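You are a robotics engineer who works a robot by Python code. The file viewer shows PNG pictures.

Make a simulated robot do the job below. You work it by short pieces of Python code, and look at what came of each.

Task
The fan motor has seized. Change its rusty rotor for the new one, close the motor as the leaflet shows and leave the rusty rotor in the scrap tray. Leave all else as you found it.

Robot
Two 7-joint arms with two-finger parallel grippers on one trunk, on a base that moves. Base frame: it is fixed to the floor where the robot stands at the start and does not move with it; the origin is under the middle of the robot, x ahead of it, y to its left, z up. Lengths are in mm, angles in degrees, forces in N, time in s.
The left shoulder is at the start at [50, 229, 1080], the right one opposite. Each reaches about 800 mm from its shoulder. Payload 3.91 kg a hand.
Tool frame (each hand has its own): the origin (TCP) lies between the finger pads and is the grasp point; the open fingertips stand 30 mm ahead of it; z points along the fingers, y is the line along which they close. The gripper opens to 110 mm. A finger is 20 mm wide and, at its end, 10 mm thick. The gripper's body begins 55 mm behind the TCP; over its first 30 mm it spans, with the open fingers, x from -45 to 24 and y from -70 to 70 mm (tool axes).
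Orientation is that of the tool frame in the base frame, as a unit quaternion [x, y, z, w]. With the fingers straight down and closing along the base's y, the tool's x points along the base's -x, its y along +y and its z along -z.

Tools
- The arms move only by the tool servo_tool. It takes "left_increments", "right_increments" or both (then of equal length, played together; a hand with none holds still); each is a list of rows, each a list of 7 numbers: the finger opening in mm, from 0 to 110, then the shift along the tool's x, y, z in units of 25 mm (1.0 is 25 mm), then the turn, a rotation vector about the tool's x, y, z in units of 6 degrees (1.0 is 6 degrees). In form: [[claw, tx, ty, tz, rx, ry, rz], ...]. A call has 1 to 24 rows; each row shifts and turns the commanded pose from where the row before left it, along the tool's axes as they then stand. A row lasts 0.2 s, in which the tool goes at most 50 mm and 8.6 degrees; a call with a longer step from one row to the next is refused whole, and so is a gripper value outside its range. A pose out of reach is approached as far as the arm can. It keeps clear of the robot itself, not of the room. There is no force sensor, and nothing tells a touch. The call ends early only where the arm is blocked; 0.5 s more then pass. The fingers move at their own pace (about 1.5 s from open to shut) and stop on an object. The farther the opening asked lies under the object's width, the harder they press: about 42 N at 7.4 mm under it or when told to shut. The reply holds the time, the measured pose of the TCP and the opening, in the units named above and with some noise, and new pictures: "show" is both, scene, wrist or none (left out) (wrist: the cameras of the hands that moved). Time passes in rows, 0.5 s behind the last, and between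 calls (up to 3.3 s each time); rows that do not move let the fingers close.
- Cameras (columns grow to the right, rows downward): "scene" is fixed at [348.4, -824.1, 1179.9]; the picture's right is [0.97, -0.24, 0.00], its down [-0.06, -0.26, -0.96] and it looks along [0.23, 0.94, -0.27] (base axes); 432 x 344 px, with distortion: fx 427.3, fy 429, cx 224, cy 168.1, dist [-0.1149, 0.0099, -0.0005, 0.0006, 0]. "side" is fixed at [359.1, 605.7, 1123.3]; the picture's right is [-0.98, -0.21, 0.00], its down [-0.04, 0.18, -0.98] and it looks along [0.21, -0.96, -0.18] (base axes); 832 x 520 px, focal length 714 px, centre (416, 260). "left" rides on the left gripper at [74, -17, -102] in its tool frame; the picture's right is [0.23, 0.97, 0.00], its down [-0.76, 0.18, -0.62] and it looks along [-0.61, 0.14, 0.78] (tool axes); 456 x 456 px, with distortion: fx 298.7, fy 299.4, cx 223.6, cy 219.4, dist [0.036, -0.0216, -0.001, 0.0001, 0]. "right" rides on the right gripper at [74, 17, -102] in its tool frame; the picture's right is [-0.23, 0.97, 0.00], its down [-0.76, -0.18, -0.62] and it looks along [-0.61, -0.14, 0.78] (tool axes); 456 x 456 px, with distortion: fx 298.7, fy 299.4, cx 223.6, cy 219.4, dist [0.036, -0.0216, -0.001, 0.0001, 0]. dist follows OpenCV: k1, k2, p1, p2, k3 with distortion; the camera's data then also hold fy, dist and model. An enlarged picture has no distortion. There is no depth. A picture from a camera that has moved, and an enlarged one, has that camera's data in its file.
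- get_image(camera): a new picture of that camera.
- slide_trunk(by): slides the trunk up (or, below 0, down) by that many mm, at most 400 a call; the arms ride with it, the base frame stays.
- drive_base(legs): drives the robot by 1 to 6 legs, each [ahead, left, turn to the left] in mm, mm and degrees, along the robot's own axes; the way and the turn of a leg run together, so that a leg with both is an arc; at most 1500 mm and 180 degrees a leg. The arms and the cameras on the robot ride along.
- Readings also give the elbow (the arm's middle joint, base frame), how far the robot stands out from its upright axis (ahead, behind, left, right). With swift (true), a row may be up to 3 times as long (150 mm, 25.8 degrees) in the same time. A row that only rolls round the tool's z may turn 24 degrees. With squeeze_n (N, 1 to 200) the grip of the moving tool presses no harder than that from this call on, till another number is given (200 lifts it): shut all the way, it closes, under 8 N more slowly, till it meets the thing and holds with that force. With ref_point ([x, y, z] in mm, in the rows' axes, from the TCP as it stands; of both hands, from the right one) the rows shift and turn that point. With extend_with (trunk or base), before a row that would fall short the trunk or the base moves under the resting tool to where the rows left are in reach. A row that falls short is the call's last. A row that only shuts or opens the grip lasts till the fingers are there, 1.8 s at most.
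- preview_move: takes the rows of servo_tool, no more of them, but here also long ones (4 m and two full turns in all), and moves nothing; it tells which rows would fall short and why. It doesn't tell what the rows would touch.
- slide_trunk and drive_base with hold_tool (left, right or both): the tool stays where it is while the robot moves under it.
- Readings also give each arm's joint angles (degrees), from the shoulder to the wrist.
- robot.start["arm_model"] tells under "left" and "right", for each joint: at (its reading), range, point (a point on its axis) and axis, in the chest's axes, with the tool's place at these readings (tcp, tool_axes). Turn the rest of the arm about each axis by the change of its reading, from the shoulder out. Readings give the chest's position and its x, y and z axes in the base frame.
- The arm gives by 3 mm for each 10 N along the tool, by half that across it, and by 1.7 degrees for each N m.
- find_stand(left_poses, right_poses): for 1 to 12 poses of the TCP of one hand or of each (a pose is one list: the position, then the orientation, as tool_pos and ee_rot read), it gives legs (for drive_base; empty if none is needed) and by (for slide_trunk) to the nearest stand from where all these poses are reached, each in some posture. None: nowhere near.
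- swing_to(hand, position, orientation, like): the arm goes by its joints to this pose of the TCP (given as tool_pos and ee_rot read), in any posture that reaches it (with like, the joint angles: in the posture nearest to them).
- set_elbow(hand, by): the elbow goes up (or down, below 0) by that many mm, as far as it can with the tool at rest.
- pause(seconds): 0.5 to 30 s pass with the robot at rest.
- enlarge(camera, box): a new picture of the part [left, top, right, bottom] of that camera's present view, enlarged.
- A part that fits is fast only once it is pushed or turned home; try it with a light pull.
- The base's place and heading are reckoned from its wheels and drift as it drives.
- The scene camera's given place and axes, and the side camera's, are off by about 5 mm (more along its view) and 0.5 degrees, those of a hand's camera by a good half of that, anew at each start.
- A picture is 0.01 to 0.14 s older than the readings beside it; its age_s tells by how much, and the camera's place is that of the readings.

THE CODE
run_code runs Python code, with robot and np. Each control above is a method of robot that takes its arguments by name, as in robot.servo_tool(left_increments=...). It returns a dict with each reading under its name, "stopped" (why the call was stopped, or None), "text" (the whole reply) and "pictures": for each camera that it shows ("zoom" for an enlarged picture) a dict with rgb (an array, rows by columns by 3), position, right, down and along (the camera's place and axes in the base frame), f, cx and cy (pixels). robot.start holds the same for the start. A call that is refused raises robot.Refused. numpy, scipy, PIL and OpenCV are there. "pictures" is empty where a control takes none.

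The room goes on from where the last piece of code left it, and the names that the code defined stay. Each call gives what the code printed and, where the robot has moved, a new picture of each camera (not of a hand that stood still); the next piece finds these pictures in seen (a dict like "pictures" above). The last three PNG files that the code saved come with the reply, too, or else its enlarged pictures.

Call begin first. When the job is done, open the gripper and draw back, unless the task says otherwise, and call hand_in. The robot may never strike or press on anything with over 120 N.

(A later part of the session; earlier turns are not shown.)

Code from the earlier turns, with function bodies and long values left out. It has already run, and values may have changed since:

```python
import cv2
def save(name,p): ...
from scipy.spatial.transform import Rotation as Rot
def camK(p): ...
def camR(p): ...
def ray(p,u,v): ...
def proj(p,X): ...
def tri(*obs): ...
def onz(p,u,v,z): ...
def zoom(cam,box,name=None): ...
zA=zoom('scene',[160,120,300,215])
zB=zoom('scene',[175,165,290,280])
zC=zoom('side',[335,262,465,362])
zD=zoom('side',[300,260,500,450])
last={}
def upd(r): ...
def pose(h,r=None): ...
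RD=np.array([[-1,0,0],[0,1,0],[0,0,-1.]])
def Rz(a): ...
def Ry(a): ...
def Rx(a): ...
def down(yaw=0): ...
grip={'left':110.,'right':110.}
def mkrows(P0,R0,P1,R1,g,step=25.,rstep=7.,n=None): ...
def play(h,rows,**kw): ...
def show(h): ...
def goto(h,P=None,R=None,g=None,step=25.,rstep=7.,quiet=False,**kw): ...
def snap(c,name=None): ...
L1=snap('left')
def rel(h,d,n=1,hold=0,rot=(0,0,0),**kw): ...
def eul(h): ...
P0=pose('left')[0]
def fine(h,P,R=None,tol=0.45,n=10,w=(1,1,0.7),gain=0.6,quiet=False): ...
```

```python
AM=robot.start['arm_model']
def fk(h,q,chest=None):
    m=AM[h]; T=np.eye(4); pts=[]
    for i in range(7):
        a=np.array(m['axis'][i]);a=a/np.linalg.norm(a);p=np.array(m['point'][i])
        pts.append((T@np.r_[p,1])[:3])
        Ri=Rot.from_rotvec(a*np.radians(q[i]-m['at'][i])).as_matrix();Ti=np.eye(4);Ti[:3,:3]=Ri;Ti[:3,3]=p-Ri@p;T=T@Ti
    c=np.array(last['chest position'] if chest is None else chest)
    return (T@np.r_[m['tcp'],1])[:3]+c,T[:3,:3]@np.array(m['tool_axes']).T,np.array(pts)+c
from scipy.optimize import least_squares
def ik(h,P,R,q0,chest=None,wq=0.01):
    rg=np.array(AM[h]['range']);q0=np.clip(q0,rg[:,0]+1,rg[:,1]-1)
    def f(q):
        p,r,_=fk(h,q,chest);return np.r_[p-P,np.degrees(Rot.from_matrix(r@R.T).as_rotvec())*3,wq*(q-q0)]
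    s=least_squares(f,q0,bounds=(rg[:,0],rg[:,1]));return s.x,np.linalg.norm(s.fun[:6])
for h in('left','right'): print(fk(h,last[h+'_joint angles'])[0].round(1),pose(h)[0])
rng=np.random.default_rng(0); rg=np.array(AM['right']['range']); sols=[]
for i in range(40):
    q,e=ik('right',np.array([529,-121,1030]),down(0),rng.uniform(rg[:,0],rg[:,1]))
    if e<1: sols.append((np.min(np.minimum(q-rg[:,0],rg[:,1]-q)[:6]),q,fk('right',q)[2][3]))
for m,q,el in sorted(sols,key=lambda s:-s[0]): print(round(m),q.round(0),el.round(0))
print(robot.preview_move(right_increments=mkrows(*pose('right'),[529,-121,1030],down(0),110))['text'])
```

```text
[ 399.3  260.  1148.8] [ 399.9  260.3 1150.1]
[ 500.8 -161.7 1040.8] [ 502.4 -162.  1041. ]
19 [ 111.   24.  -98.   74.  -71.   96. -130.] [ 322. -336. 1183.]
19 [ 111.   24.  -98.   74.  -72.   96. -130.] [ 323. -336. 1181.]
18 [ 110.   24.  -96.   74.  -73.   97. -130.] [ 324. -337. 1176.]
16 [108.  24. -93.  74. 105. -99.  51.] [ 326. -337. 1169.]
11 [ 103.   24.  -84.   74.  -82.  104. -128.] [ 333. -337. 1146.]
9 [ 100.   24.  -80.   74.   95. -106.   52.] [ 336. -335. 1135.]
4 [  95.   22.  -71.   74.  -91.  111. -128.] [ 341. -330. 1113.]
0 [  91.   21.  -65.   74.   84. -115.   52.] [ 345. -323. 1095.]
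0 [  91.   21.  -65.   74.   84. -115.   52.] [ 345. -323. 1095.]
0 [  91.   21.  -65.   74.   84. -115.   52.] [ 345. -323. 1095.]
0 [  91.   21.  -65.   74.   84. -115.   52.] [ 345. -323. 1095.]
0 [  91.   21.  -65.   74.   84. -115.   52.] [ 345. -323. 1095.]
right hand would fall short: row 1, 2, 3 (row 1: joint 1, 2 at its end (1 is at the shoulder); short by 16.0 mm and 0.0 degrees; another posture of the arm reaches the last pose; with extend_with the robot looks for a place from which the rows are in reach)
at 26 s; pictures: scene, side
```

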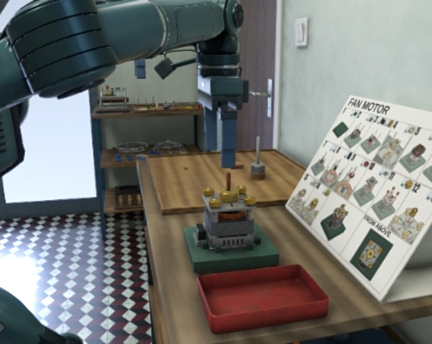

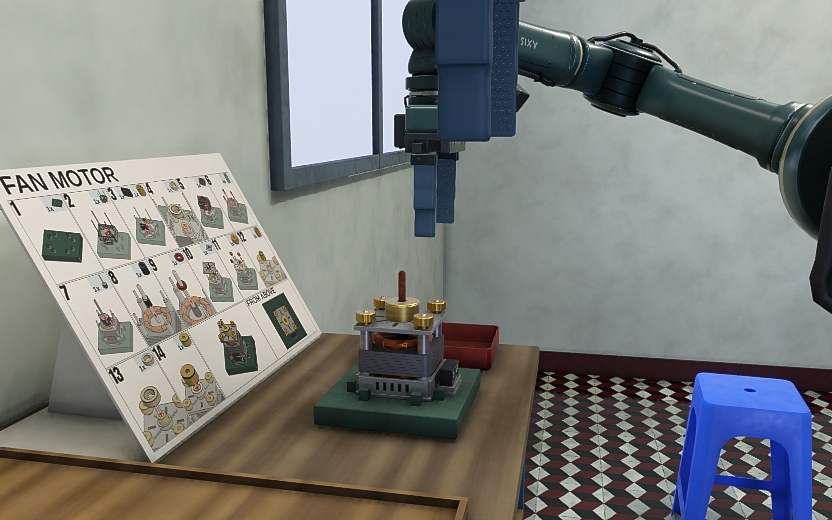

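```python
def play(h,rows,**kw):
    r=None
    for i in range(0,len(rows),24):
        r=upd(robot.servo_tool(**{h+'_increments':rows[i:i+24]},**kw))
        extra=[l for l in r['text'].split('\n') if not any(l.startswith(k) for k in('t:','left_','right_','left joints','right joints','trunk travel','robot x','stands out','chest'))]
        if extra: print('MSG',extra)
        if r['stopped']: print('STOPPED',r['stopped']); break
        if any('short' in l for l in extra): break
    return r
goto('right',[470,-220,1090],down(0))
goto('right',[400,-330,1120],down(0))
q1,e=ik('right',np.array([400,-330,1120]),down(0),np.array([125,50,-100,100,-60,100,-130.]));print(q1.round(0),e)
q0=np.array(last['right_joint angles'])
for s in np.linspace(0,1,11):
    p,r,pts=fk('right',q0+(q1-q0)*s);print(p.round(0),r[:,2].round(2),pts[3].round(0))
```

```text
right [ 469.1 -220.7 1091.9] yaw,py,rx [0.   0.   0.23] gap 110.2 q [-49.7, 139.8, 68.3, 88.3, -60.2, 96.9, -136.0] el [247.6, -414.8, 1234.1] chest [-0.3, -0.7, 1078.9]
right [ 399.9 -329.5 1118.4] yaw,py,rx [0.   0.   0.11] gap 110.2 q [-35.9, 121.0, 62.2, 97.9, -61.3, 106.2, -143.7] el [160.2, -487.5, 1217.5] chest [0.1, 0.1, 1079.6]
[ 131.   61. -100.   98.  -66.  113. -140.] 0.0005645702052771381
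[ 400. -330. 1119.] [ 0.  0. -1.] [ 160. -485. 1216.]
[ 376. -390. 1129.] [ 0.04  0.02 -1.  ] [ 111. -504. 1211.]
[ 350. -435. 1122.] [ 0.06  0.08 -0.99] [  72. -519. 1189.]
[ 333. -460. 1103.] [ 0.08  0.17 -0.98] [  51. -530. 1157.]
[ 330. -465. 1079.] [ 0.09  0.27 -0.96] [  48. -537. 1122.]
[ 340. -452. 1059.] [ 0.07  0.36 -0.93] [  63. -539. 1093.]
[ 358. -425. 1050.] [ 0.04  0.4  -0.92] [  92. -537. 1078.]
[ 377. -393. 1054.] [-0.01  0.38 -0.92] [ 125. -530. 1080.]
[ 392. -361. 1068.] [-0.03  0.3  -0.95] [ 156. -520. 1102.]
[ 400. -339. 1091.] [-0.03  0.17 -0.98] [ 176. -507. 1139.]
[ 400. -330. 1120.] [ 0.  0. -1.] [ 178. -491. 1187.]
at 29 s; pictures: scene, right, side
```

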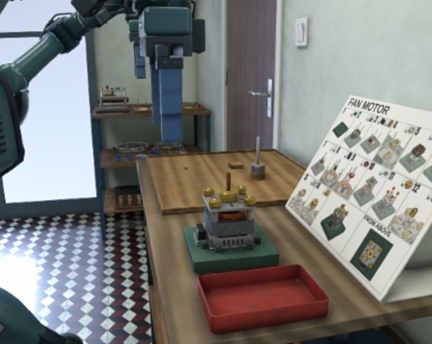

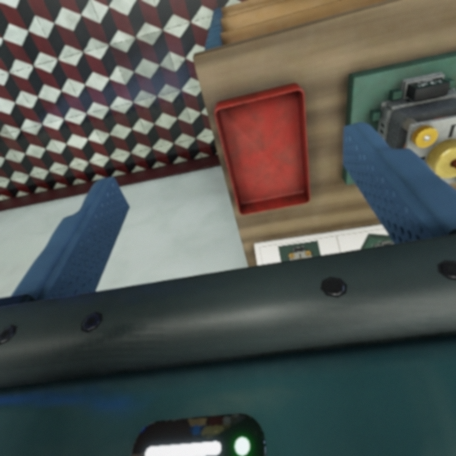

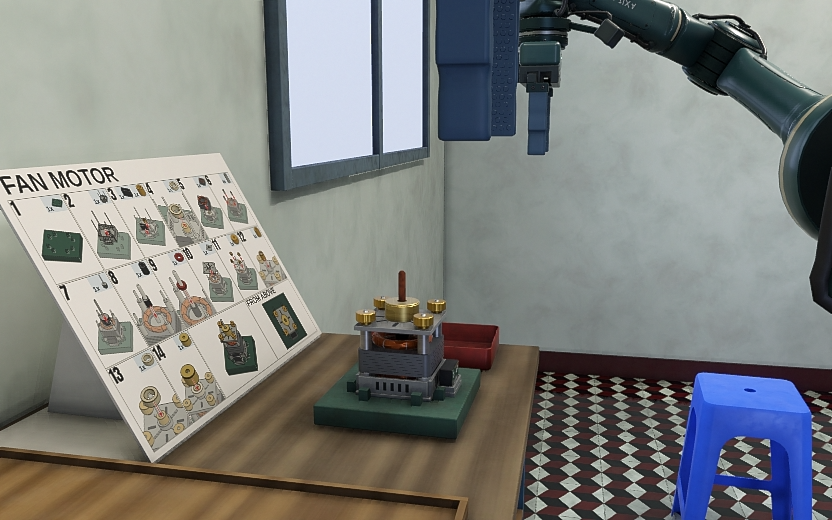

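```python
def quat(R): return [float(x) for x in Rot.from_matrix(R).as_quat()]
r=upd(robot.swing_to(hand='right',position=[400,-330,1110],orientation=quat(down(0)),like=[float(x) for x in q1])); print(r['text']); show('right')
if last['right_joint angles'][0]>60:
    goto('right',[480,-200,1060],down(0))
    goto('right',[529,-121,1030],down(0))
    fine('right',[529,-121,1030],down(0))
```

```text
t: 35.1
left_tool_pos: [399.8, 260.5, 1150.2]
left_ee_rot: [0.002, 1.0, 0.0, -0.001]
left_finger_gap: 109.8
left_joint angles: [135.5, 50.7, -102.3, 96.3, -58.4, 109.8, -132.1]
left_elbow: [198.4, 456.6, 1228.3]
right_tool_pos: [400.1, -329.6, 1111.5]
right_ee_rot: [-0.003, 1.0, 0.0, 0.002]
right_finger_gap: 110.2
right_joint angles: [133.4, 61.8, -104.6, 99.5, -65.8, 110.0, -140.9]
right_elbow: [172.9, -492.9, 1187.1]
trunk travel left (down, up): [-300.0, 203.0]
robot x, y, heading: [3.3, -0.8, 0.1]
stands out: [448.0, 295.0, 524.0, 559.0]
chest position: [-0.9, -0.2, 1080.6]
chest axes: [[1.0, 0.0, 0.0001], [0.0, 1.0, -0.0001], [-0.0001, 0.0001, 1.0]]
right [ 400.1 -329.6 1111.5] yaw,py,rx [ 0.34 -0.23  0.  ] gap 110.2 q [133.4, 61.8, -104.6, 99.5, -65.8, 110.0, -140.9] el [172.9, -492.9, 1187.1] chest [-0.9, -0.2, 1080.6]
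right [ 479.9 -200.5 1056.2] yaw,py,rx [-0.11  0.23 -0.23] gap 110.2 q [121.4, 39.1, -104.9, 89.3, -66.1, 96.2, -131.5] el [270.8, -410.1, 1207.4] chest [-0.9, -0.4, 1080.3]
right [ 529.  -120.6 1033. ] yaw,py,rx [-0.23  0.11  0.34] gap 110.2 q [115.6, 23.1, -104.9, 73.9, -66.0, 92.4, -131.5] el [319.6, -331.0, 1202.1] chest [-1.1, 0.5, 1078.7]
fine 6 right [ 529.2 -121.2 1030.4] yaw,py,rx [-0.11  0.11  0.11] gap 110.2 q [115.3, 23.1, -104.9, 74.1, -66.3, 92.4, -131.5] el [320.8, -332.3, 1200.6] chest [-1.0, 0.5, 1078.7]
at 42 s; pictures: scene, right, side
```

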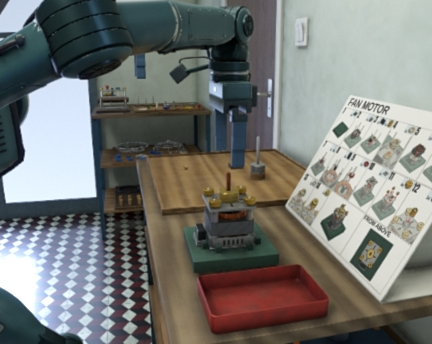

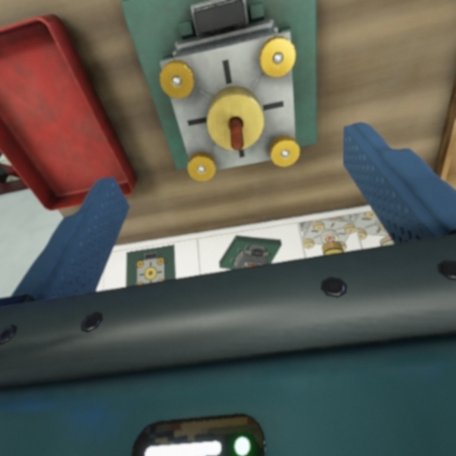

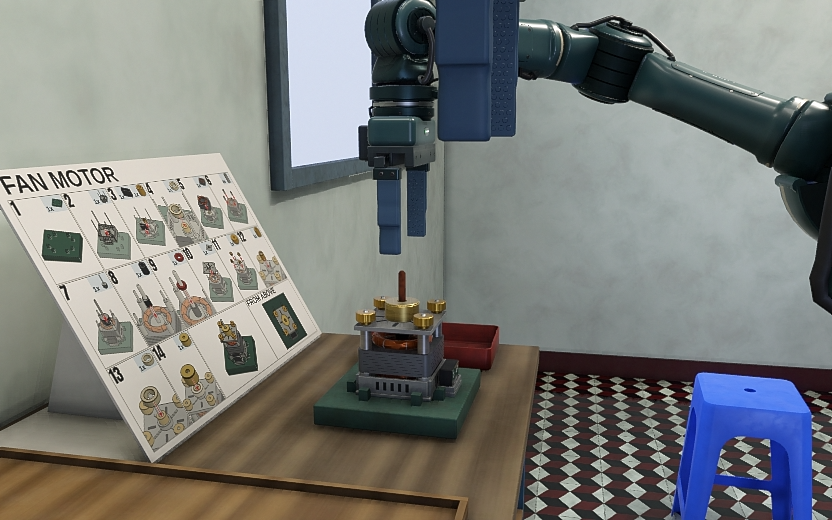

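```python
def yaw_of(h):
    R=pose(h)[1]@RD.T; return np.degrees(np.arctan2(R[1,0],R[0,0]))
def spin(h,deg,step=20.,dz=0.,**kw):
    # turn about the tool's z; deg>0 = anticlockwise seen from above; dz>0 = up
    if dz!=0: step=min(step,8.)
    n=max(1,int(np.ceil(abs(deg)/step)))
    return play(h,[[grip[h],0,0,-dz/25/n,0,0,-deg/n/6]]*n,**kw)
def zoomat(cam,X,half=38,name=None,ref=None):
    p=ref or snap(cam); u,v=proj(p,X); H,W=p['rgb'].shape[:2]
    if not(5<u<W-5 and 5<v<H-5): return None
    hx=half*W/H; l=min(max(u-hx,0),W-2*hx); t=min(max(v-half,0),H-2*half)
    return zoom(cam,[l,t,l+2*hx,t+2*half],name)
studs={'A':np.array([498.9,-90.4,934.]),'B':np.array([561.1,-91.1,934.]),'C':np.array([558.7,-153.2,934.]),'D':np.array([496.8,-150.5,934.])}
cal=[]
def calshot(h):
    upd(robot.pause(seconds=0.5)); p=snap(h); e={'h':h,'pose':pose(h),'full':p,'z':{}}
    for k,X in studs.items(): e['z'][k]=zoomat(h,X,ref=p)
    cal.append(e); return e
calshot('right')
for i in range(3):
    spin('right',-90); show('right'); calshot('right')
def mosaic(ims,cols,size=228,name='m.png'):
    ims=[cv2.resize(i['rgb'] if isinstance(i,dict) else i,(size,size),interpolation=cv2.INTER_AREA) if i is not None else np.zeros((size,size,3),np.uint8) for i in ims]
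    while len(ims)%cols: ims.append(np.zeros((size,size,3),np.uint8))
    save(name,np.vstack([np.hstack(ims[i:i+cols]) for i in range(0,len(ims),cols)]))
mosaic([e['z'][k] for e in cal for k in 'ABCD'],4)
```

```text
right [ 528.5 -121.6 1029.7] yaw,py,rx [-9.0e+01  8.0e-02 -2.4e-01] gap 110.2 q [121.4, 20.9, -115.7, 74.1, -58.4, 86.7, -44.4] el [306.4, -318.8, 1225.4] chest [-0.2, -0.4, 1079.9]
right [ 528.9 -122.  1029.7] yaw,py,rx [179.89   0.    -0.  ] gap 110.2 q [127.6, 17.6, -126.8, 74.1, -48.9, 81.0, 41.4] el [296.4, -306.8, 1252.1] chest [-0.2, -0.5, 1079.4]
right [ 528.2 -121.7 1030. ] yaw,py,rx [ 9.0e+01 -2.4e-01  8.0e-02] gap 110.2 q [127.9, 17.5, -127.1, 74.3, -48.7, 80.8, 131.2] el [292.8, -307.7, 1252.1] chest [-0.0, -0.6, 1078.1]
at 48 s; pictures: scene, right, side, m.png
```

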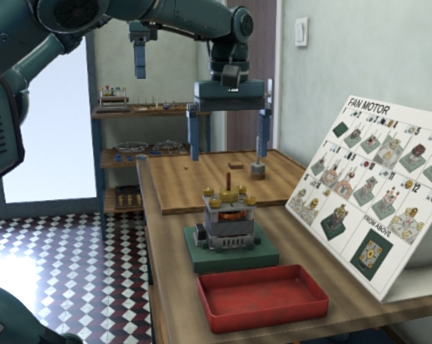

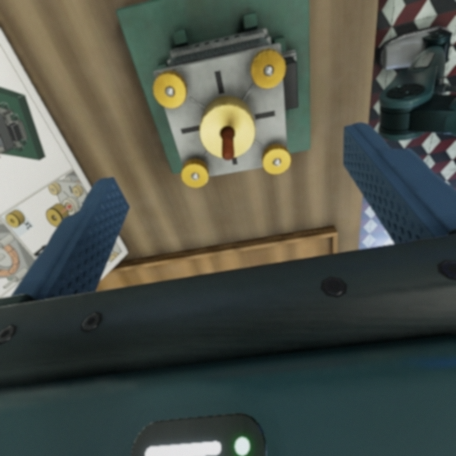

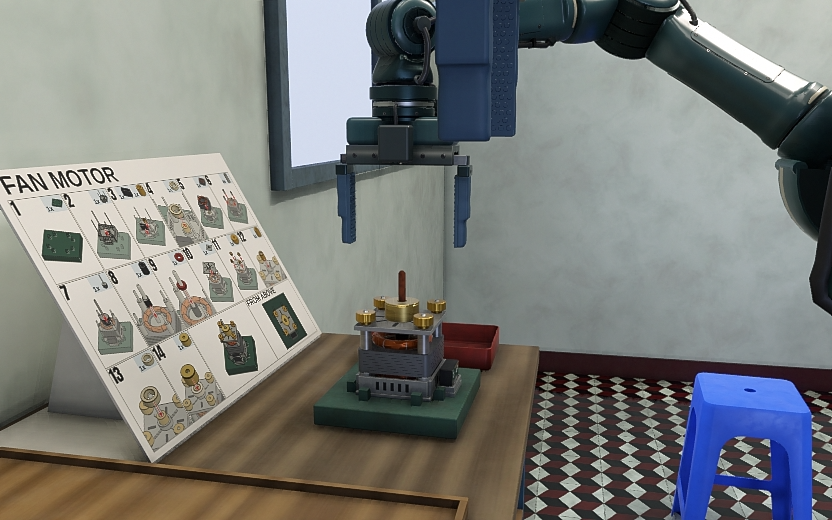

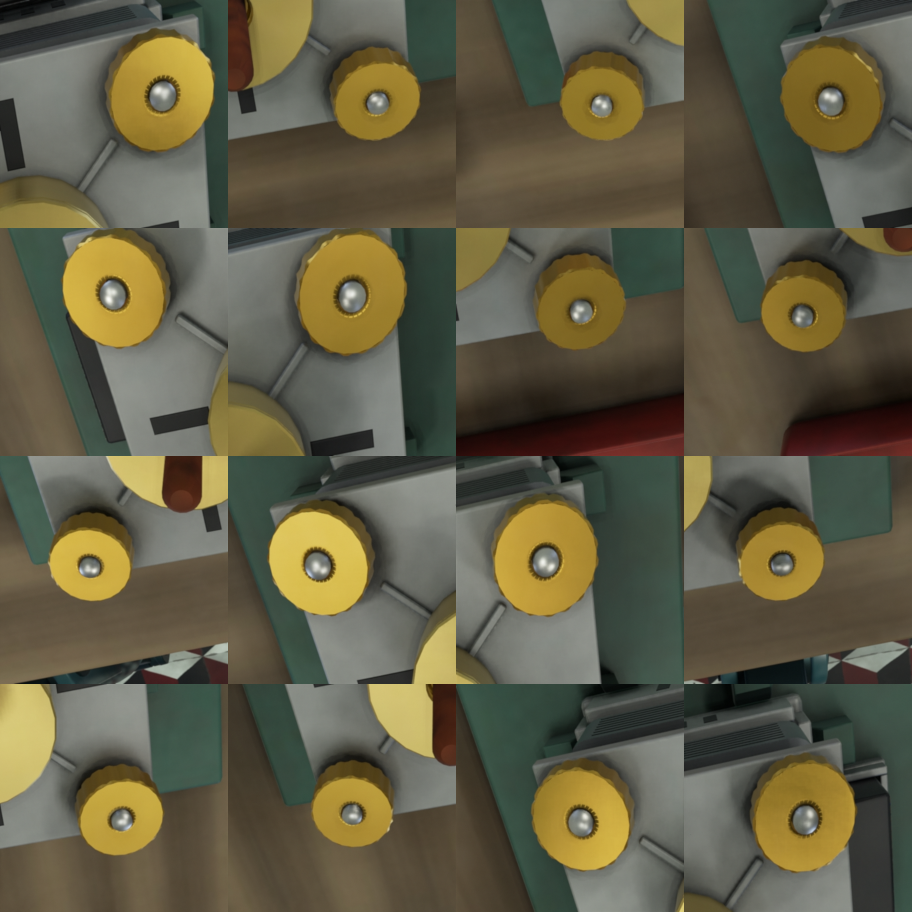

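```python
spin('right',180)
goto('right',[529,-90,1015],down(-90),quiet=True); calshot('right')
goto('right',[500,-150,1015],down(-90),quiet=True); calshot('right')
spin('right',90)
goto('right',[480,-121,1015],down(0),quiet=True); calshot('right')
goto('right',[470,-150,1070],down(0),quiet=True); calshot('right')
goto('right',[529,-90,1015],down(0),quiet=True); calshot('right')
goto('right',[529,-121,1015],down(0)); calshot('right')
from scipy import ndimage as ndi
def studblob(z):
    if z is None: return None
    hsv=cv2.cvtColor(cv2.GaussianBlur(z['rgb'],(0,0),1.2),cv2.COLOR_RGB2HSV).astype(int)
    gold=(hsv[...,0]>12)&(hsv[...,0]<32)&(hsv[...,1]>105)&(hsv[...,2]>20)
    lab,n=ndi.label(~gold); best=None
    for i in range(1,n+1):
        m=lab==i; a=m.sum()
        if a<400 or a>6000: continue
        ys,xs=np.nonzero(m)
        if xs.min()==0 or ys.min()==0 or xs.max()==m.shape[1]-1 or ys.max()==m.shape[0]-1: continue
        m=ndi.binary_fill_holes(m);ys,xs=np.nonzero(m)
        fill=m.sum()/((np.ptp(xs)+1)*(np.ptp(ys)+1)); d=np.hypot(xs.mean()-228,ys.mean()-228)
        if fill>0.68 and(best is None or d<best[0]): best=(d,xs.mean(),ys.mean(),m.sum())
    return None if best is None else best[1:]
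ims=[]
for e in cal:
    e['uv']={}
    for k in 'ABCD':
        b=studblob(e['z'][k]); im=None if e['z'][k] is None else e['z'][k]['rgb'].copy()
        if b: e['uv'][k]=b[:2]; cv2.circle(im,(int(b[0]),int(b[1])),int(np.sqrt(b[2]/np.pi)),(255,0,0),2)
        ims.append(im)
mosaic(ims,8,140)
```

```text
right [ 529.1 -121.5 1015.9] yaw,py,rx [ 0.23 -0.23  0.  ] gap 110.2 q [108.7, 24.7, -96.1, 75.7, -74.3, 95.8, -129.3] el [322.9, -340.0, 1166.7] chest [0.1, -0.4, 1078.6]
at 60 s; pictures: scene, right, side, m.png
```

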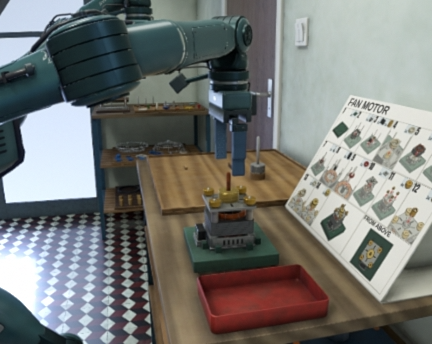

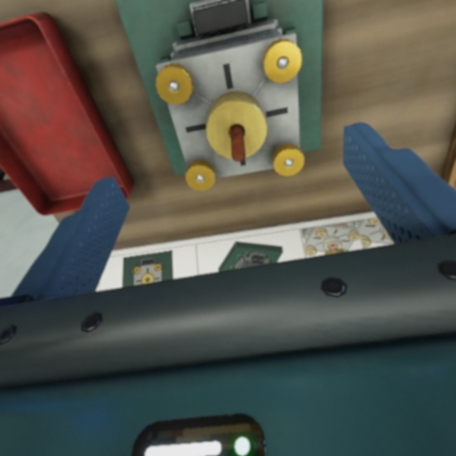

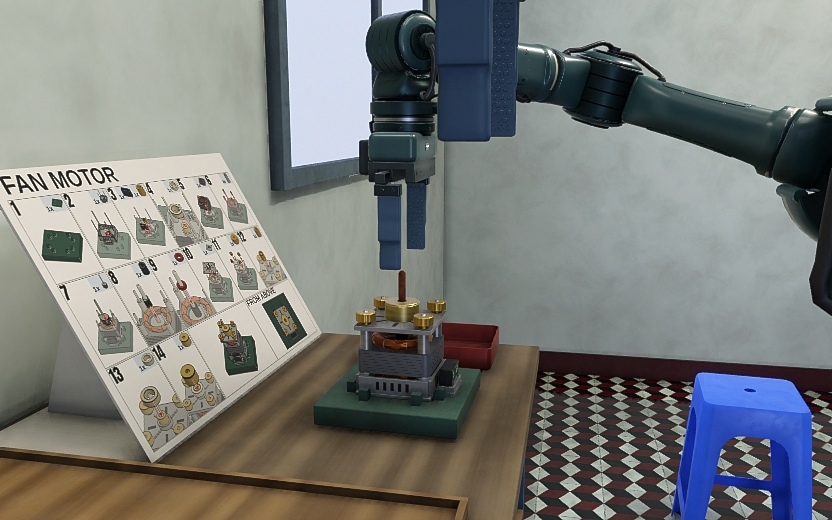

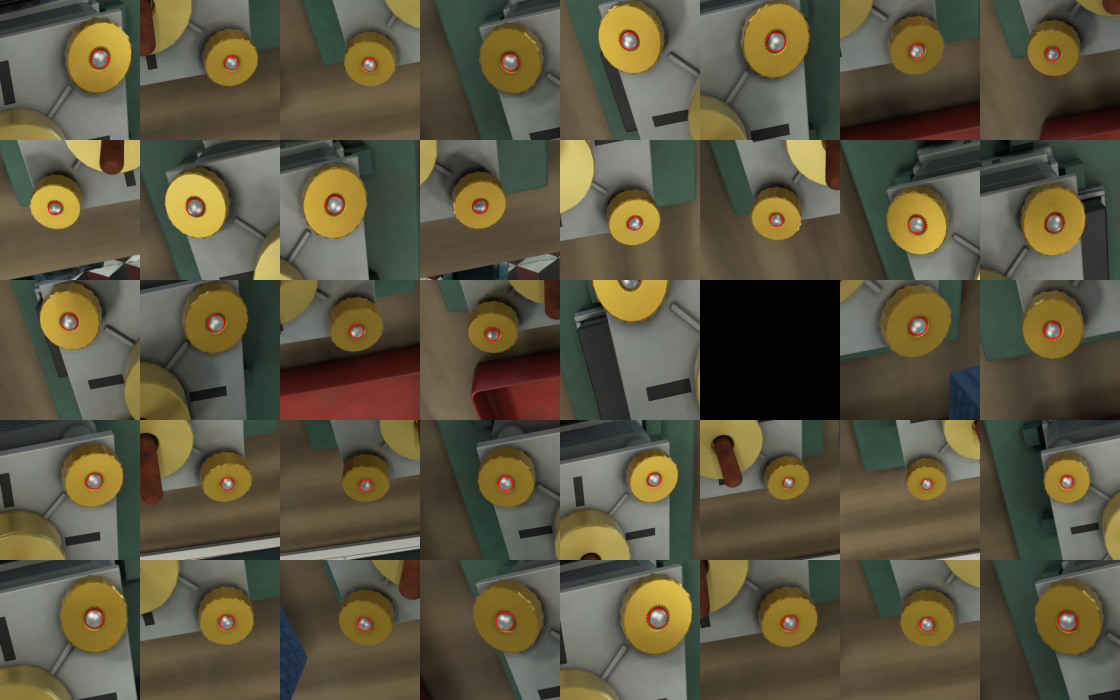

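```python
def fixcam(p,c):
    # c: 3 shifts (camera axes, mm), 3 turns (deg)
    R=camR(p); q=dict(p); q['position']=np.array(p['position'])+R.T@np.array(c[:3])
    R2=Rot.from_rotvec(np.radians(c[3:6])).as_matrix()@R; q['right'],q['down'],q['along']=R2; return q
def res_hand(x,cal_,det=False):
    out=[]
    for i,e in enumerate(cal_):
        for j,k in enumerate('ABCD'):
            if k in e['uv']:
                z=fixcam(e['z'][k],x[:6]); X=x[6+3*j:9+3*j]
                d=(proj(z,X)-e['uv'][k])*np.linalg.norm(X-z['position'])/z['f']; out+=list(d)
                if det: print(i,k,d.round(2),end=' ')
        if det: print()
    return np.r_[out,x[:3]/3*0.2,x[3:6]/0.4*0.2]
x0=np.r_[np.zeros(6),np.concatenate([studs[k] for k in 'ABCD'])]
s=least_squares(res_hand,x0,args=(cal,)); print(s.x[:6].round(2)); print(s.x[6:].reshape(4,3).round(2),s.x[6:].reshape(4,3).mean(0)); res_hand(s.x,cal,True)
print(np.sqrt(np.diag(np.linalg.inv(s.jac.T@s.jac)))*s.fun.std())
for e in cal: 
    P,R=e['pose']; print((R.T@(e['full']['position']-P)).round(1),end='')
```

```text
[ 2.51  1.05 -3.15  0.87  0.95  0.46]
[[ 499.36  -82.86  937.54]
 [ 561.91  -84.85  937.61]
 [ 559.88 -147.24  938.4 ]
 [ 497.41 -145.34  938.16]] [ 529.64078563 -115.07010414  937.92811345]
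0 A [-0.77 -0.03] 0 B [-0.58  0.02] 0 C [-0.46 -0.19] 0 D [-0.68 -0.06] 
1 A [-0.92 -0.54] 1 B [-0.77 -0.46] 1 C [-0.48 -0.01] 1 D [-0.67 -0.45] 
2 A [ 0.25 -0.67] 2 B [-0.02 -0.68] 2 C [ 0.11 -0.2 ] 2 D [0.35 0.04] 
3 A [ 0.19 -0.72] 3 B [-0.03 -1.12] 3 C [-0.28 -0.75] 3 D [ 0.06 -0.85] 
4 A [-0.63  0.6 ] 4 B [-0.8   0.97] 4 C [-0.55  1.01] 4 D [-0.46  0.32] 
5 C [0.17 0.07] 5 D [-0.48 -0.09] 
6 A [0.38 0.14] 6 B [0.53 0.06] 6 C [ 0.55 -0.19] 6 D [0.38 0.06] 
7 A [-0.19  0.43] 7 B [-0.07  0.49] 7 C [-0.14  0.23] 7 D [-0.34  0.37] 
8 A [0.95 0.32] 8 B [1.22 0.33] 8 C [1.42 0.12] 8 D [1.22 0.52] 
9 A [0.27 0.29] 9 B [0.43 0.23] 9 C [0.63 0.1 ] 9 D [0.41 0.42] 
[0.84493935 4.80337337 5.9258659  0.22800597 0.20863856 0.21194122
 0.22578419 0.2227173  7.62232829 0.27171445 0.24190586 7.62541748
 0.25966722 0.25130205 7.62735587 0.20371335 0.2100986  7.62673527]
[  74.1   17.2 -102.4][  73.    18.3 -102. ][  73.8   16.9 -101.5][  72.6   16.7 -101.8][  74.4   17.7 -102.9][  72.1   16.1 -101.3][  73.2   15.4 -100.9][  75.8   17.3 -101.7][  74.3   16.5 -101.2][  74.6   16.2 -101.9]
at 60 s; pictures: none, as the robot has not moved
```

```python
P,R=cal[0]['pose']
mountR={'right':camR(cal[0]['full'])@R}; mountP={'right':np.array([74,17,-102.])}
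print(mountR['right'].round(4))
for e in cal:
    P,R=e['pose']; print(np.degrees(Rot.from_matrix((camR(e['full'])@R)@mountR['right'].T).as_rotvec()).round(2),end='')
print()
def fromtool(p,h,ps,useR=False):
    P,R=ps; q=dict(p)
    if useR: R=camR(p).T@mountR[h]
    q['position']=P+R@mountP[h]; q['right'],q['down'],q['along']=mountR[h]@R.T; return q
for useR in(False,True):
    cal2=[{'uv':e['uv'],'z':{k:(fromtool(z,'right',e['pose'],useR) if z else None) for k,z in e['z'].items()}} for e in cal]
    s2=least_squares(res_hand,x0,args=(cal2,)); print(s2.x[:6].round(2),s2.fun.std()); print(s2.x[6:].reshape(4,3).round(2),s2.x[6:].reshape(4,3).mean(0)); res_hand(s2.x,cal2,True)
```

```text
[[-2.254e-01  9.743e-01 -4.000e-04]
 [-7.632e-01 -1.768e-01 -6.215e-01]
 [-6.055e-01 -1.398e-01  7.834e-01]]
[0. 0. 0.][ 0.13  0.07 -0.08][ 0.14  0.08 -0.13][ 0.11  0.14 -0.03][ 0.01  0.13 -0.16][ 0.16  0.06 -0.06][-0.02  0.01 -0.05][0.13 0.01 0.05][ 0.28  0.22 -0.02][ 0.19  0.06 -0.08]
[-0.87  2.1   4.8  -0.35  0.23 -0.11] 0.3992413236832141
[[ 499.89  -83.2   933.57]
 [ 561.1   -85.24  933.34]
 [ 559.35 -146.68  932.97]
 [ 497.93 -144.75  933.06]] [ 529.565928   -114.96792551  933.23637095]
0 A [-0.14 -0.91] 0 B [-0.02 -0.79] 0 C [-0.03 -0.69] 0 D [-0.07 -0.93] 
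1 A [ 0.97 -0.04] 1 B [0.54 0.11] 1 C [ 0.8 -0. ] 1 D [0.88 0.09] 
2 A [-0.24  0.07] 2 B [ 0.1  -0.25] 2 C [-0.17 -0.41] 2 D [-0.08 -0.2 ] 
3 A [-0.32  0.97] 3 B [-0.04  0.8 ] 3 C [-0.03  0.56] 3 D [-0.54  0.59] 
4 A [-0.03  0.07] 4 B [-0.02  0.15] 4 C [0.23 0.39] 4 D [0.03 0.44] 
5 C [-0.78  0.45] 5 D [-0.22  0.51] 
6 A [-0.49  0.63] 6 B [-0.38  0.39] 6 C [-0.09  0.26] 6 D [-0.03  0.41] 
7 A [-0.18 -0.33] 7 B [ 0.07 -0.27] 7 C [ 0.08 -0.2 ] 7 D [-0.1  -0.33] 
8 A [-0.03  0.12] 8 B [0.   0.21] 8 C [0.06 0.25] 8 D [0.25 0.16] 
9 A [-0.12 -0.57] 9 B [-0.01 -0.49] 9 C [ 0.05 -0.4 ] 9 D [ 0.09 -0.57] 
[-0.8   3.92  2.35 -0.38  0.24 -0.13] 0.40890831410215656
[[ 499.95  -83.13  936.4 ]
 [ 561.2   -85.29  936.26]
 [ 559.31 -146.76  936.01]
 [ 497.88 -144.72  936.03]] [ 529.58693629 -114.97630407  936.17394491]
0 A [-0.17 -0.65] 0 B [-0.14 -0.55] 0 C [-0.15 -0.5 ] 0 D [-0.09 -0.77] 
1 A [ 0.92 -0.08] 1 B [0.51 0.07] 1 C [0.77 0.01] 1 D [0.85 0.08] 
2 A [-0.27 -0.04] 2 B [-0.04 -0.27] 2 C [-0.28 -0.47] 2 D [-0.11 -0.31] 
3 A [-0.22  0.92] 3 B [0.06 0.75] 3 C [0.05 0.58] 3 D [-0.45  0.58] 
4 A [0.   0.22] 4 B [-0.04  0.21] 4 C [0.34 0.5 ] 4 D [0.17 0.61] 
5 C [-0.85  0.41] 5 D [-0.34  0.44] 
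6 A [-0.53  0.77] 6 B [-0.45  0.58] 6 C [-0.16  0.5 ] 6 D [-0.05  0.58] 
7 A [-0.1 -0.4] 7 B [ 0.   -0.31] 7 C [-0.   -0.33] 7 D [-0.06 -0.49] 
8 A [ 0.16 -0.06] 8 B [0.24 0.01] 8 C [0.31 0.03] 8 D [0.42 0.04] 
9 A [-0.19 -0.69] 9 B [-0.07 -0.61] 9 C [-0.02 -0.48] 9 D [-0.03 -0.63]
at 60 s; pictures: none, as the robot has not moved
```

```python
def sq(c,a,th):
    return {k:np.array(c)+Rz(th)@np.array([sx*a/2,sy*a/2,0]) for k,(sx,sy) in zip('ABCD',[(-1,1),(1,1),(1,-1),(-1,-1)])}
def res2(x,useR):
    S=sq(x[6:9],x[9],x[10]); out=[]
    for e in cal:
        for k in e['uv']:
            z0=e['z'][k]; z=fromtool(z0,'right',e['pose'],useR); z['position']=z['position']+x[11]*(z0['position']-z['position'])
            z=fixcam(z,x[:6]); X=S[k]; out+=list((proj(z,X)-e['uv'][k])*np.linalg.norm(X-z['position'])/z['f'])
    return np.r_[out,x[:3]/3*0.2,x[3:6]/0.4*0.2]
for useR in(False,True):
    s=least_squares(res2,np.r_[np.zeros(6),529.6,-115,935,62,-2,0.5],args=(useR,)); print(s.x.round(2),s.fun.std())
goto('right',[480,-20,1030],down(0))
fg={}
ims=[]
for g in(110,60,30,10):
    grip['right']=g; rel('right',(0,0,0)); upd(robot.pause(seconds=1)); p=snap('right'); P,R=pose('right')
    gap=last['right_finger_gap']
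    zs=[zoomat('right',P+R@np.array([0,sy*(gap/2+3),28]),ref=p) for sy in(-1,1)]
    fg[g]=(gap,(P,R),zs); ims+=zs; print(gap)
mosaic(ims[:4],2,456,'a.png');mosaic(ims[4:],2,456,'b.png')
```

```text
[ 9.0000e-02  5.4000e-01  3.4600e+00  1.3000e-01  4.3000e-01  1.4000e-01
  5.2957e+02 -1.1500e+02  9.3300e+02  6.1800e+01 -1.7100e+00  3.9000e-01] 0.2794773154665919
[ 3.8000e-01  2.7800e+00  1.7000e-01  1.2000e-01  4.9000e-01  9.0000e-02
  5.2961e+02 -1.1501e+02  9.3689e+02  6.1880e+01 -1.8600e+00  3.9000e-01] 0.291432810441645
right [ 481.7  -17.9 1030.1] yaw,py,rx [-0.34  0.11 -0.11] gap 110.2 q [111.0, 12.9, -94.1, 77.2, -70.0, 95.4, -115.1] el [337.0, -279.6, 1185.7] chest [0.1, -0.4, 1078.3]
110.2
59.5
30.0
9.4
at 68 s; pictures: scene, right, side, a.png, b.png
```

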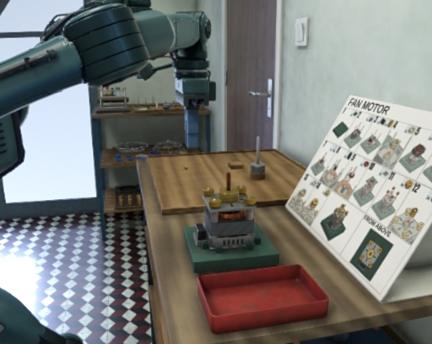

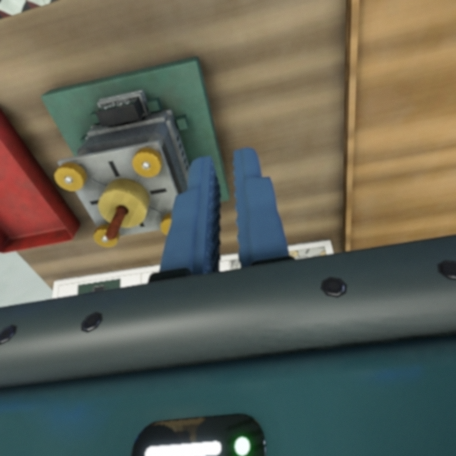

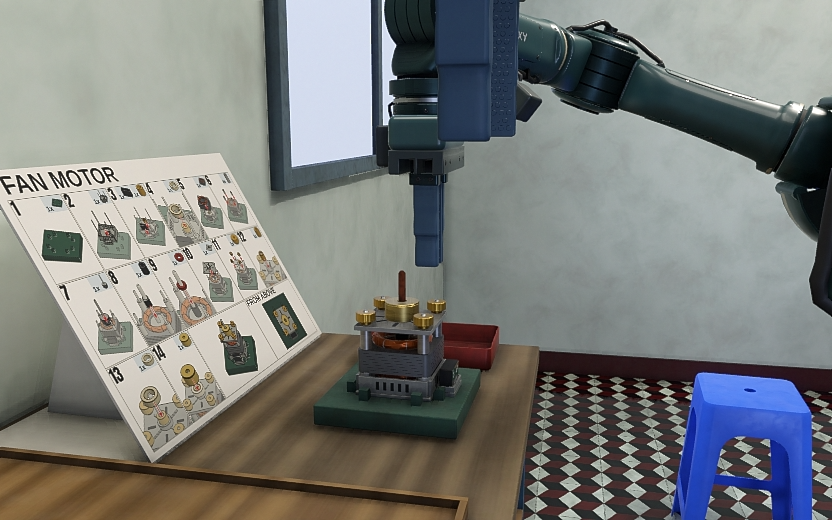

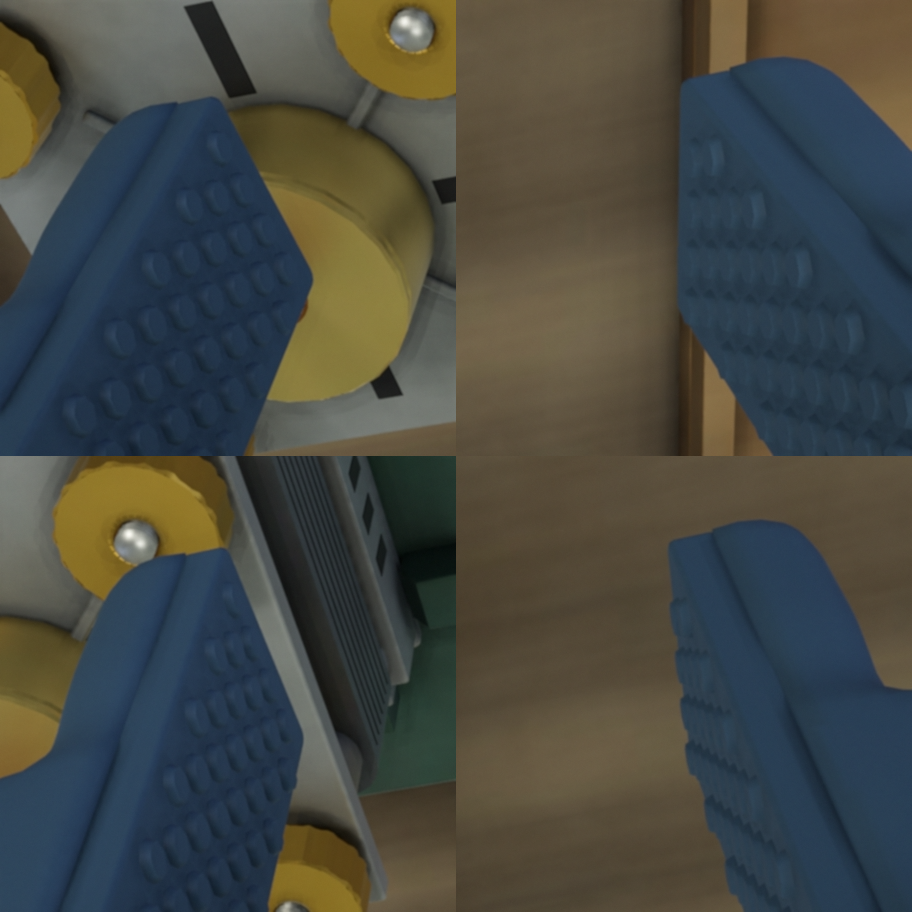

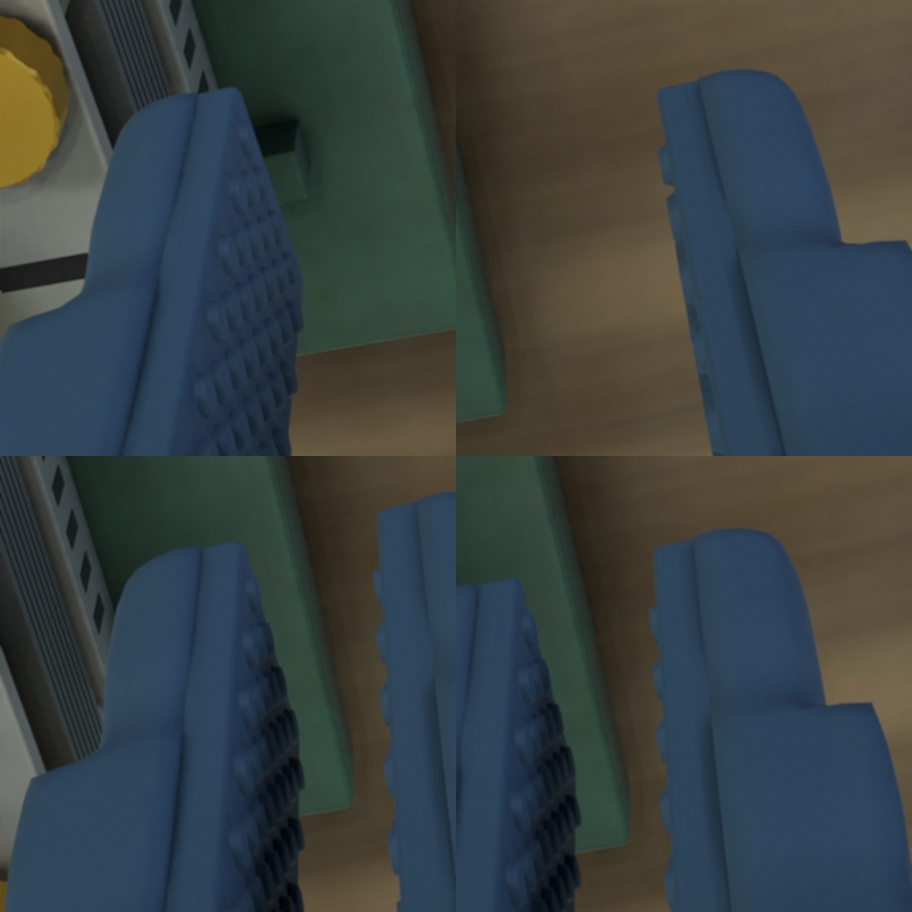

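```python
fobs=[(110,0,1,220,98),(110,0,-1,314,280),(110,1,1,225,82),(110,1,-1,222,308),(60,0,1,226,93),(60,0,-1,304,286),(60,1,1,213,87),(30,0,1,238,88),(30,1,1,202,91),(10,0,1,241,86),(10,1,1,198,92)]
I3=(np.zeros(3),np.eye(3))
def res3(x,det=False):
    out=list(res2(x[:12],True)); 
    for g,i,sx,u,v in fobs:
        gap,ps,zs=fg[g]; z=fixcam(fromtool(zs[i],'right',I3),x[:6]); X=np.array([sx*x[12],(2*i-1)*(gap/2+x[13]),x[14]])
        d=(proj(z,X)-(u,v))*np.linalg.norm(X-z['position'])/z['f']; out+=list(d*2)
        if det: print(g,i,sx,d.round(2))
    return np.r_[out,(x[14]-29.8)*3]
s=least_squares(res3,np.r_[np.zeros(6),529.6,-115,935,62,-2,0.4,10,0.5,30]); np.set_printoptions(suppress=True); print(s.x.round(2),s.fun.std()); res3(s.x,True)
cfix={'right':s.x[:6].copy()}; S=sq(s.x[6:9],s.x[9],s.x[10]); print(S)
zz=fixcam(fromtool(fg[10][2][0],'right',I3),cfix['right']); print(zz['position'])
```

```text
[  -0.84    1.25    2.1     0.09    0.24   -0.17  529.6  -115.02  934.27
   61.93   -1.98    0.39    9.68    0.82   29.8 ] 0.3002730894507182
110 0 1 [-0.3  -0.02]
110 0 -1 [0.   0.01]
110 1 1 [ 0.1  -0.04]
110 1 -1 [0.12 0.04]
60 0 1 [ 0.1  -0.07]
60 0 -1 [ 0.12 -0.28]
60 1 1 [-0.27  0.03]
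30 0 1 [-0.21  0.02]
30 1 1 [-0.01 -0.  ]
10 0 1 [0.04 0.01]
10 1 1 [-0.1   0.14]
{'A': array([499.7210208 , -83.00666853, 934.27198455]), 'B': array([561.61460376, -85.14942776, 934.27198455]), 'C': array([ 559.47184453, -147.04301073,  934.27198455]), 'D': array([ 497.57826156, -144.90025149,  934.27198455])}
[  71.96466505   15.66330646 -101.13620482]
at 68 s; pictures: none, as the robot has not moved
```

```python
C0=np.array([529.6,-115.0])
obs_side=[(zC,'A',538,272),(zC,'B',236,252.5),(zC,'C',326,182),(zC,'D',605,198)]
obs_scene=[(zB,'A',144,69),(zB,'B',241,62),(zB,'C',266,94),(zB,'D',162,99)]
for nm,ob in(('side',obs_side),('scene',obs_scene)):
    def f(x): return np.r_[np.concatenate([(proj(fixcam(z,x),S[k])-(u,v))*750/z['f'] for z,k,u,v in ob]),x[:3]/5*0.15,x[3:]/0.5*0.15]
    s=least_squares(f,np.zeros(6)); cfix[nm]=s.x; print(nm,s.x.round(2),s.fun.round(2))
def onvert(p,u,v,xy):
    # point on the vertical plane through xy that faces the camera -> (sideways offset, z)
    o,w=ray(p,u,v); n=np.r_[np.array(xy[:2])-o[:2],0]; n/=np.linalg.norm(n); t=(np.r_[xy[:2],0]-o)@n/(w@n); X=o+w*t
    return round(float((X[:2]-xy[:2])@np.array([n[1],-n[0]])),2),round(float(X[2]),2)
zc=fixcam(zC,cfix['side']); zd=fixcam(zD,cfix['side'])
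print('tip',onvert(zc,426,45,C0),'shaft w',onvert(zc,407,100,C0),onvert(zc,445,100,C0))
print('cap top',onvert(zc,337,207,C0),onvert(zc,517,207,C0),'bottom',onvert(zc,339,288,C0))
print('nutA top',onvert(zc,485,279,S['A']),onvert(zc,591,281,S['A']),'knurl bottom',onvert(zc,485,320,S['A']),'collar bottom',onvert(zc,507,342,S['A']),onvert(zc,568,342,S['A']),'stud top',onvert(zc,538,267,S['A']))
pc=C0+(Rz(-2)@np.array([-40,40,0]))[:2]
print('plate corner top/bottom',onvert(zc,575,360,pc),onvert(zc,575,382,pc))
print('spacer bottom',onvert(zc,508,473,S['A']),onvert(zc,567,473,S['A']))
gb=C0+(Rz(-2)@np.array([-75,75,0]))[:2]
print('green top/bottom',onvert(zd,572,437,gb),onvert(zd,570,490,gb))
```

```text
side [-0.75  0.64 -2.39  0.15 -0.01 -0.07] [-0.09 -0.04  0.08  0.03 -0.12 -0.04  0.13  0.04 -0.02  0.02 -0.07  0.04
 -0.   -0.02]
scene [ 1.46  7.33  4.93 -0.75  0.08  0.25] [ 0.12 -0.5  -0.11  0.36 -0.01 -0.38  0.    0.51  0.04  0.22  0.15 -0.23
  0.02  0.07]
tip (0.12, 972.03) shaft w (-3.83, 960.57) (3.95, 960.52)
cap top (-18.35, 938.13) (18.68, 937.9) bottom (-18.09, 920.92)
nutA top (-10.3, 932.8) (10.48, 932.43) knurl bottom (-10.32, 924.48) collar bottom (-6.0, 920.01) (6.0, 920.03) stud top (0.09, 935.25)
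plate corner top/bottom (0.61, 919.57) (0.62, 915.14)
spacer bottom (-5.82, 893.13) (5.86, 893.16)
green top/bottom (0.13, 843.09) (-0.39, 823.03)
at 68 s; pictures: none, as the robot has not moved
```

```python
def hc(p,h='right',ps=None,al=0.39):
    ps=ps or pose(h); z=fromtool(p,h,ps,True); z['position']=z['position']+al*(np.array(p['position'])-z['position']); return fixcam(z,cfix[h])
grip['right']=110; goto('right',[470,20,1050],down(0)); upd(robot.pause(seconds=0.5))
p=hc(snap('right'))
def ortho(p,z,x0,x1,y0,y1,s=2.,name=None,grid=50):
    xs=np.arange(x1,x0,-1/s); ys=np.arange(y1,y0,-1/s); X,Y=np.meshgrid(xs,ys,indexing='ij')
    uv=proj(p,np.c_[X.ravel(),Y.ravel(),np.full(X.size,z)]).reshape(X.shape+(2,)).astype(np.float32)
    im=cv2.remap(p['rgb'],uv[...,0],uv[...,1],cv2.INTER_CUBIC)
    if grid:
        for x in np.arange(np.ceil(x0/grid)*grid,x1,grid):
            r=int((x1-x)*s); cv2.line(im,(0,r),(im.shape[1],r),(0,255,255),1); cv2.putText(im,'%d'%x,(2,r-2),0,0.4,(255,255,255),1)
        for y in np.arange(np.ceil(y0/grid)*grid,y1,grid):
            c=int((y1-y)*s); cv2.line(im,(c,0),(c,im.shape[0]),(0,255,255),1); cv2.putText(im,'%d'%y,(c+2,12),0,0.4,(255,255,255),1)
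    if name: save(name,im)
    return im
ortho(p,823,370,760,-200,250,2,'a.png');
```

```text
right [ 468.5   20.8 1051.5] yaw,py,rx [ 0.    0.   -0.23] gap 72.9 q [112.8, 6.7, -92.3, 73.0, -68.6, 97.2, -112.9] el [335.6, -244.7, 1196.1] chest [0.1, -0.5, 1078.3]
at 70 s; pictures: scene, right, side, a.png
```

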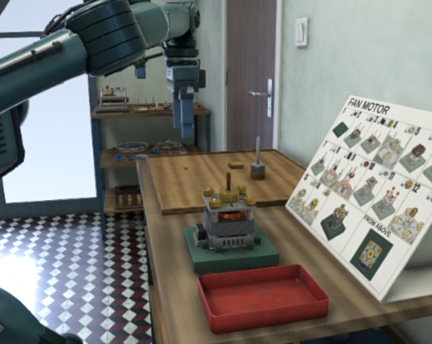

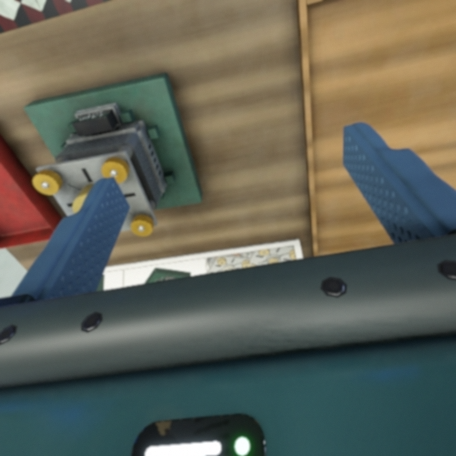

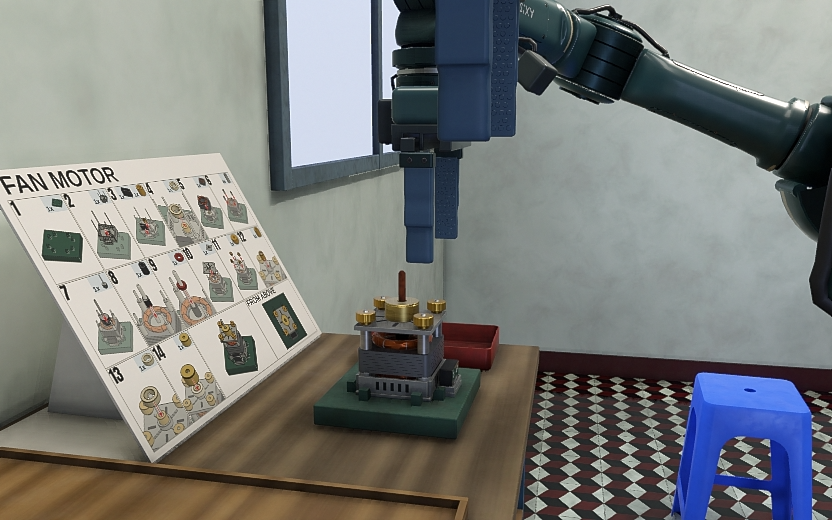

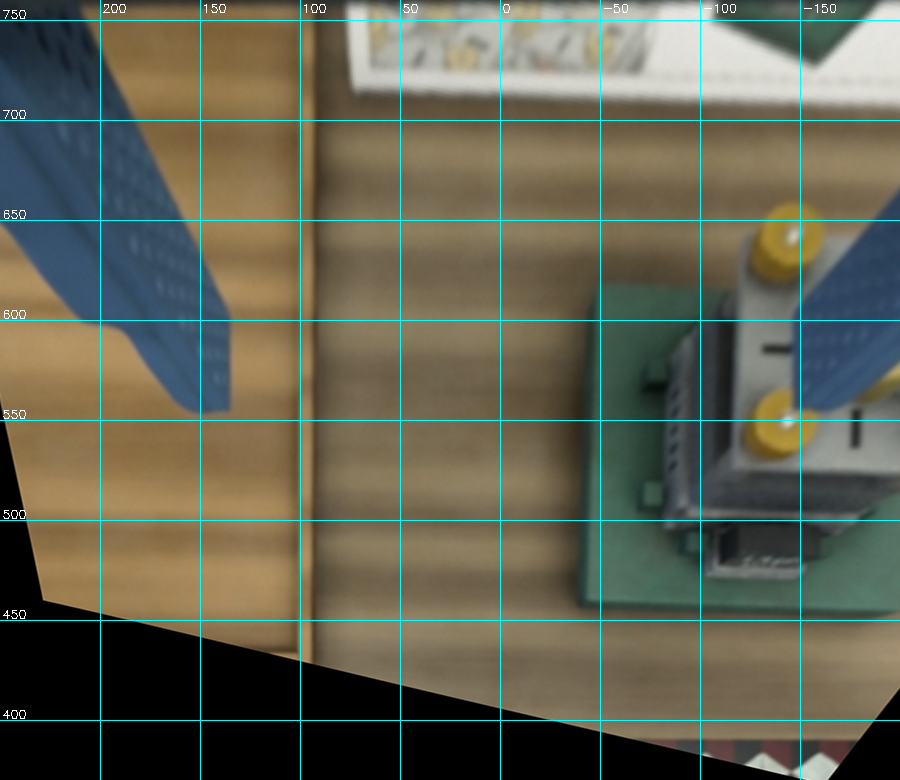

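```python
def est(h):
    p=snap(h); P,R=pose(h); R=camR(p).T@mountR[h]; Pc=np.array(p['position'])-R@mountP[h]; return P+0.39*(Pc-P),R
def fine(h,P,R=None,tol=0.4,n=10,w=(1,1,0.7),gain=0.6,quiet=False):
    P=np.array(P,float)
    for i in range(n+1):
        P0,R0=est(h); e=P-P0
        er=np.zeros(3) if R is None else np.degrees(Rot.from_matrix(R@R0.T).as_rotvec())
        if i==n or(np.linalg.norm(e*np.array(w))<tol and np.linalg.norm(er)<0.3): break
        if np.linalg.norm(e)>8: print('fine: too far',e); break
        if np.linalg.norm(er)<0.2: er*=0
        rel(h,e*gain,rot=er*0.7,hold=1)
    if not quiet: print('fine',i,'err',(-e).round(2),er.round(2))
def setgrip(h,g,sq=None,wait=0.5):
    grip[h]=float(g); kw={} if sq is None else {'squeeze_n':sq}
    play(h,[[grip[h],0,0,0,0,0,0]],**kw)
    if wait: upd(robot.pause(seconds=wait))
    print('gap',last[h+'_finger_gap'],'pos',last[h+'_tool_pos'])
def vmove(h,dz,step=5.,**kw):
    return rel(h,(0,0,dz),n=max(1,int(np.ceil(abs(dz)/step))),**kw)
def sidez(X,half=45,name='s.png',cam='side'):
    return fixcam(zoomat(cam,X,half=half,name=name,ref=fixcam(robot.start['pictures'][cam],cfix[cam])),cfix[cam])
def handz(h='right',Xt=(0,0,30),half=60,name='h.png'):
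    p=snap(h); P,R=pose(h); return hc(zoomat(h,P+R@np.array(Xt),half=half,name=name,ref=p),h)
H='right'
setgrip(H,52)
goto(H,[*C0,1030],down(-2)); fine(H,[*C0,1030],down(-2))
goto(H,[*C0,975],down(-2),step=12); fine(H,[*C0,975],down(-2))
vmove(H,-20); fine(H,[*C0,955],down(-2))
sidez([*C0,940]); handz();
```

```text
gap 51.8 pos [468.8, 21.0, 1051.6]
right [ 530.1 -117.  1028.2] yaw,py,rx [-2.06 -0.12  0.11] gap 51.8 q [109.3, 23.8, -95.3, 74.2, -73.7, 96.9, -127.3] el [328.8, -334.3, 1177.0] chest [0.1, -0.1, 1079.6]
fine 6 err [ 0.1   0.02 -0.38] [ 0.15 -0.14  0.21]
right [ 529.4 -114.6  976.7] yaw,py,rx [-2.18 -0.35  0.22] gap 51.8 q [104.6, 24.8, -96.9, 78.0, -77.1, 91.7, -125.3] el [331.9, -338.2, 1151.6] chest [0.1, -0.3, 1079.6]
fine 6 err [ 0.1  -0.16  0.06] [-0.11 -0.21 -0.12]
fine 10 err [-0.4   0.03 -1.38] [-0.1  -0.08 -0.12]
at 88 s; pictures: scene, right, side, s.png, h.png
```

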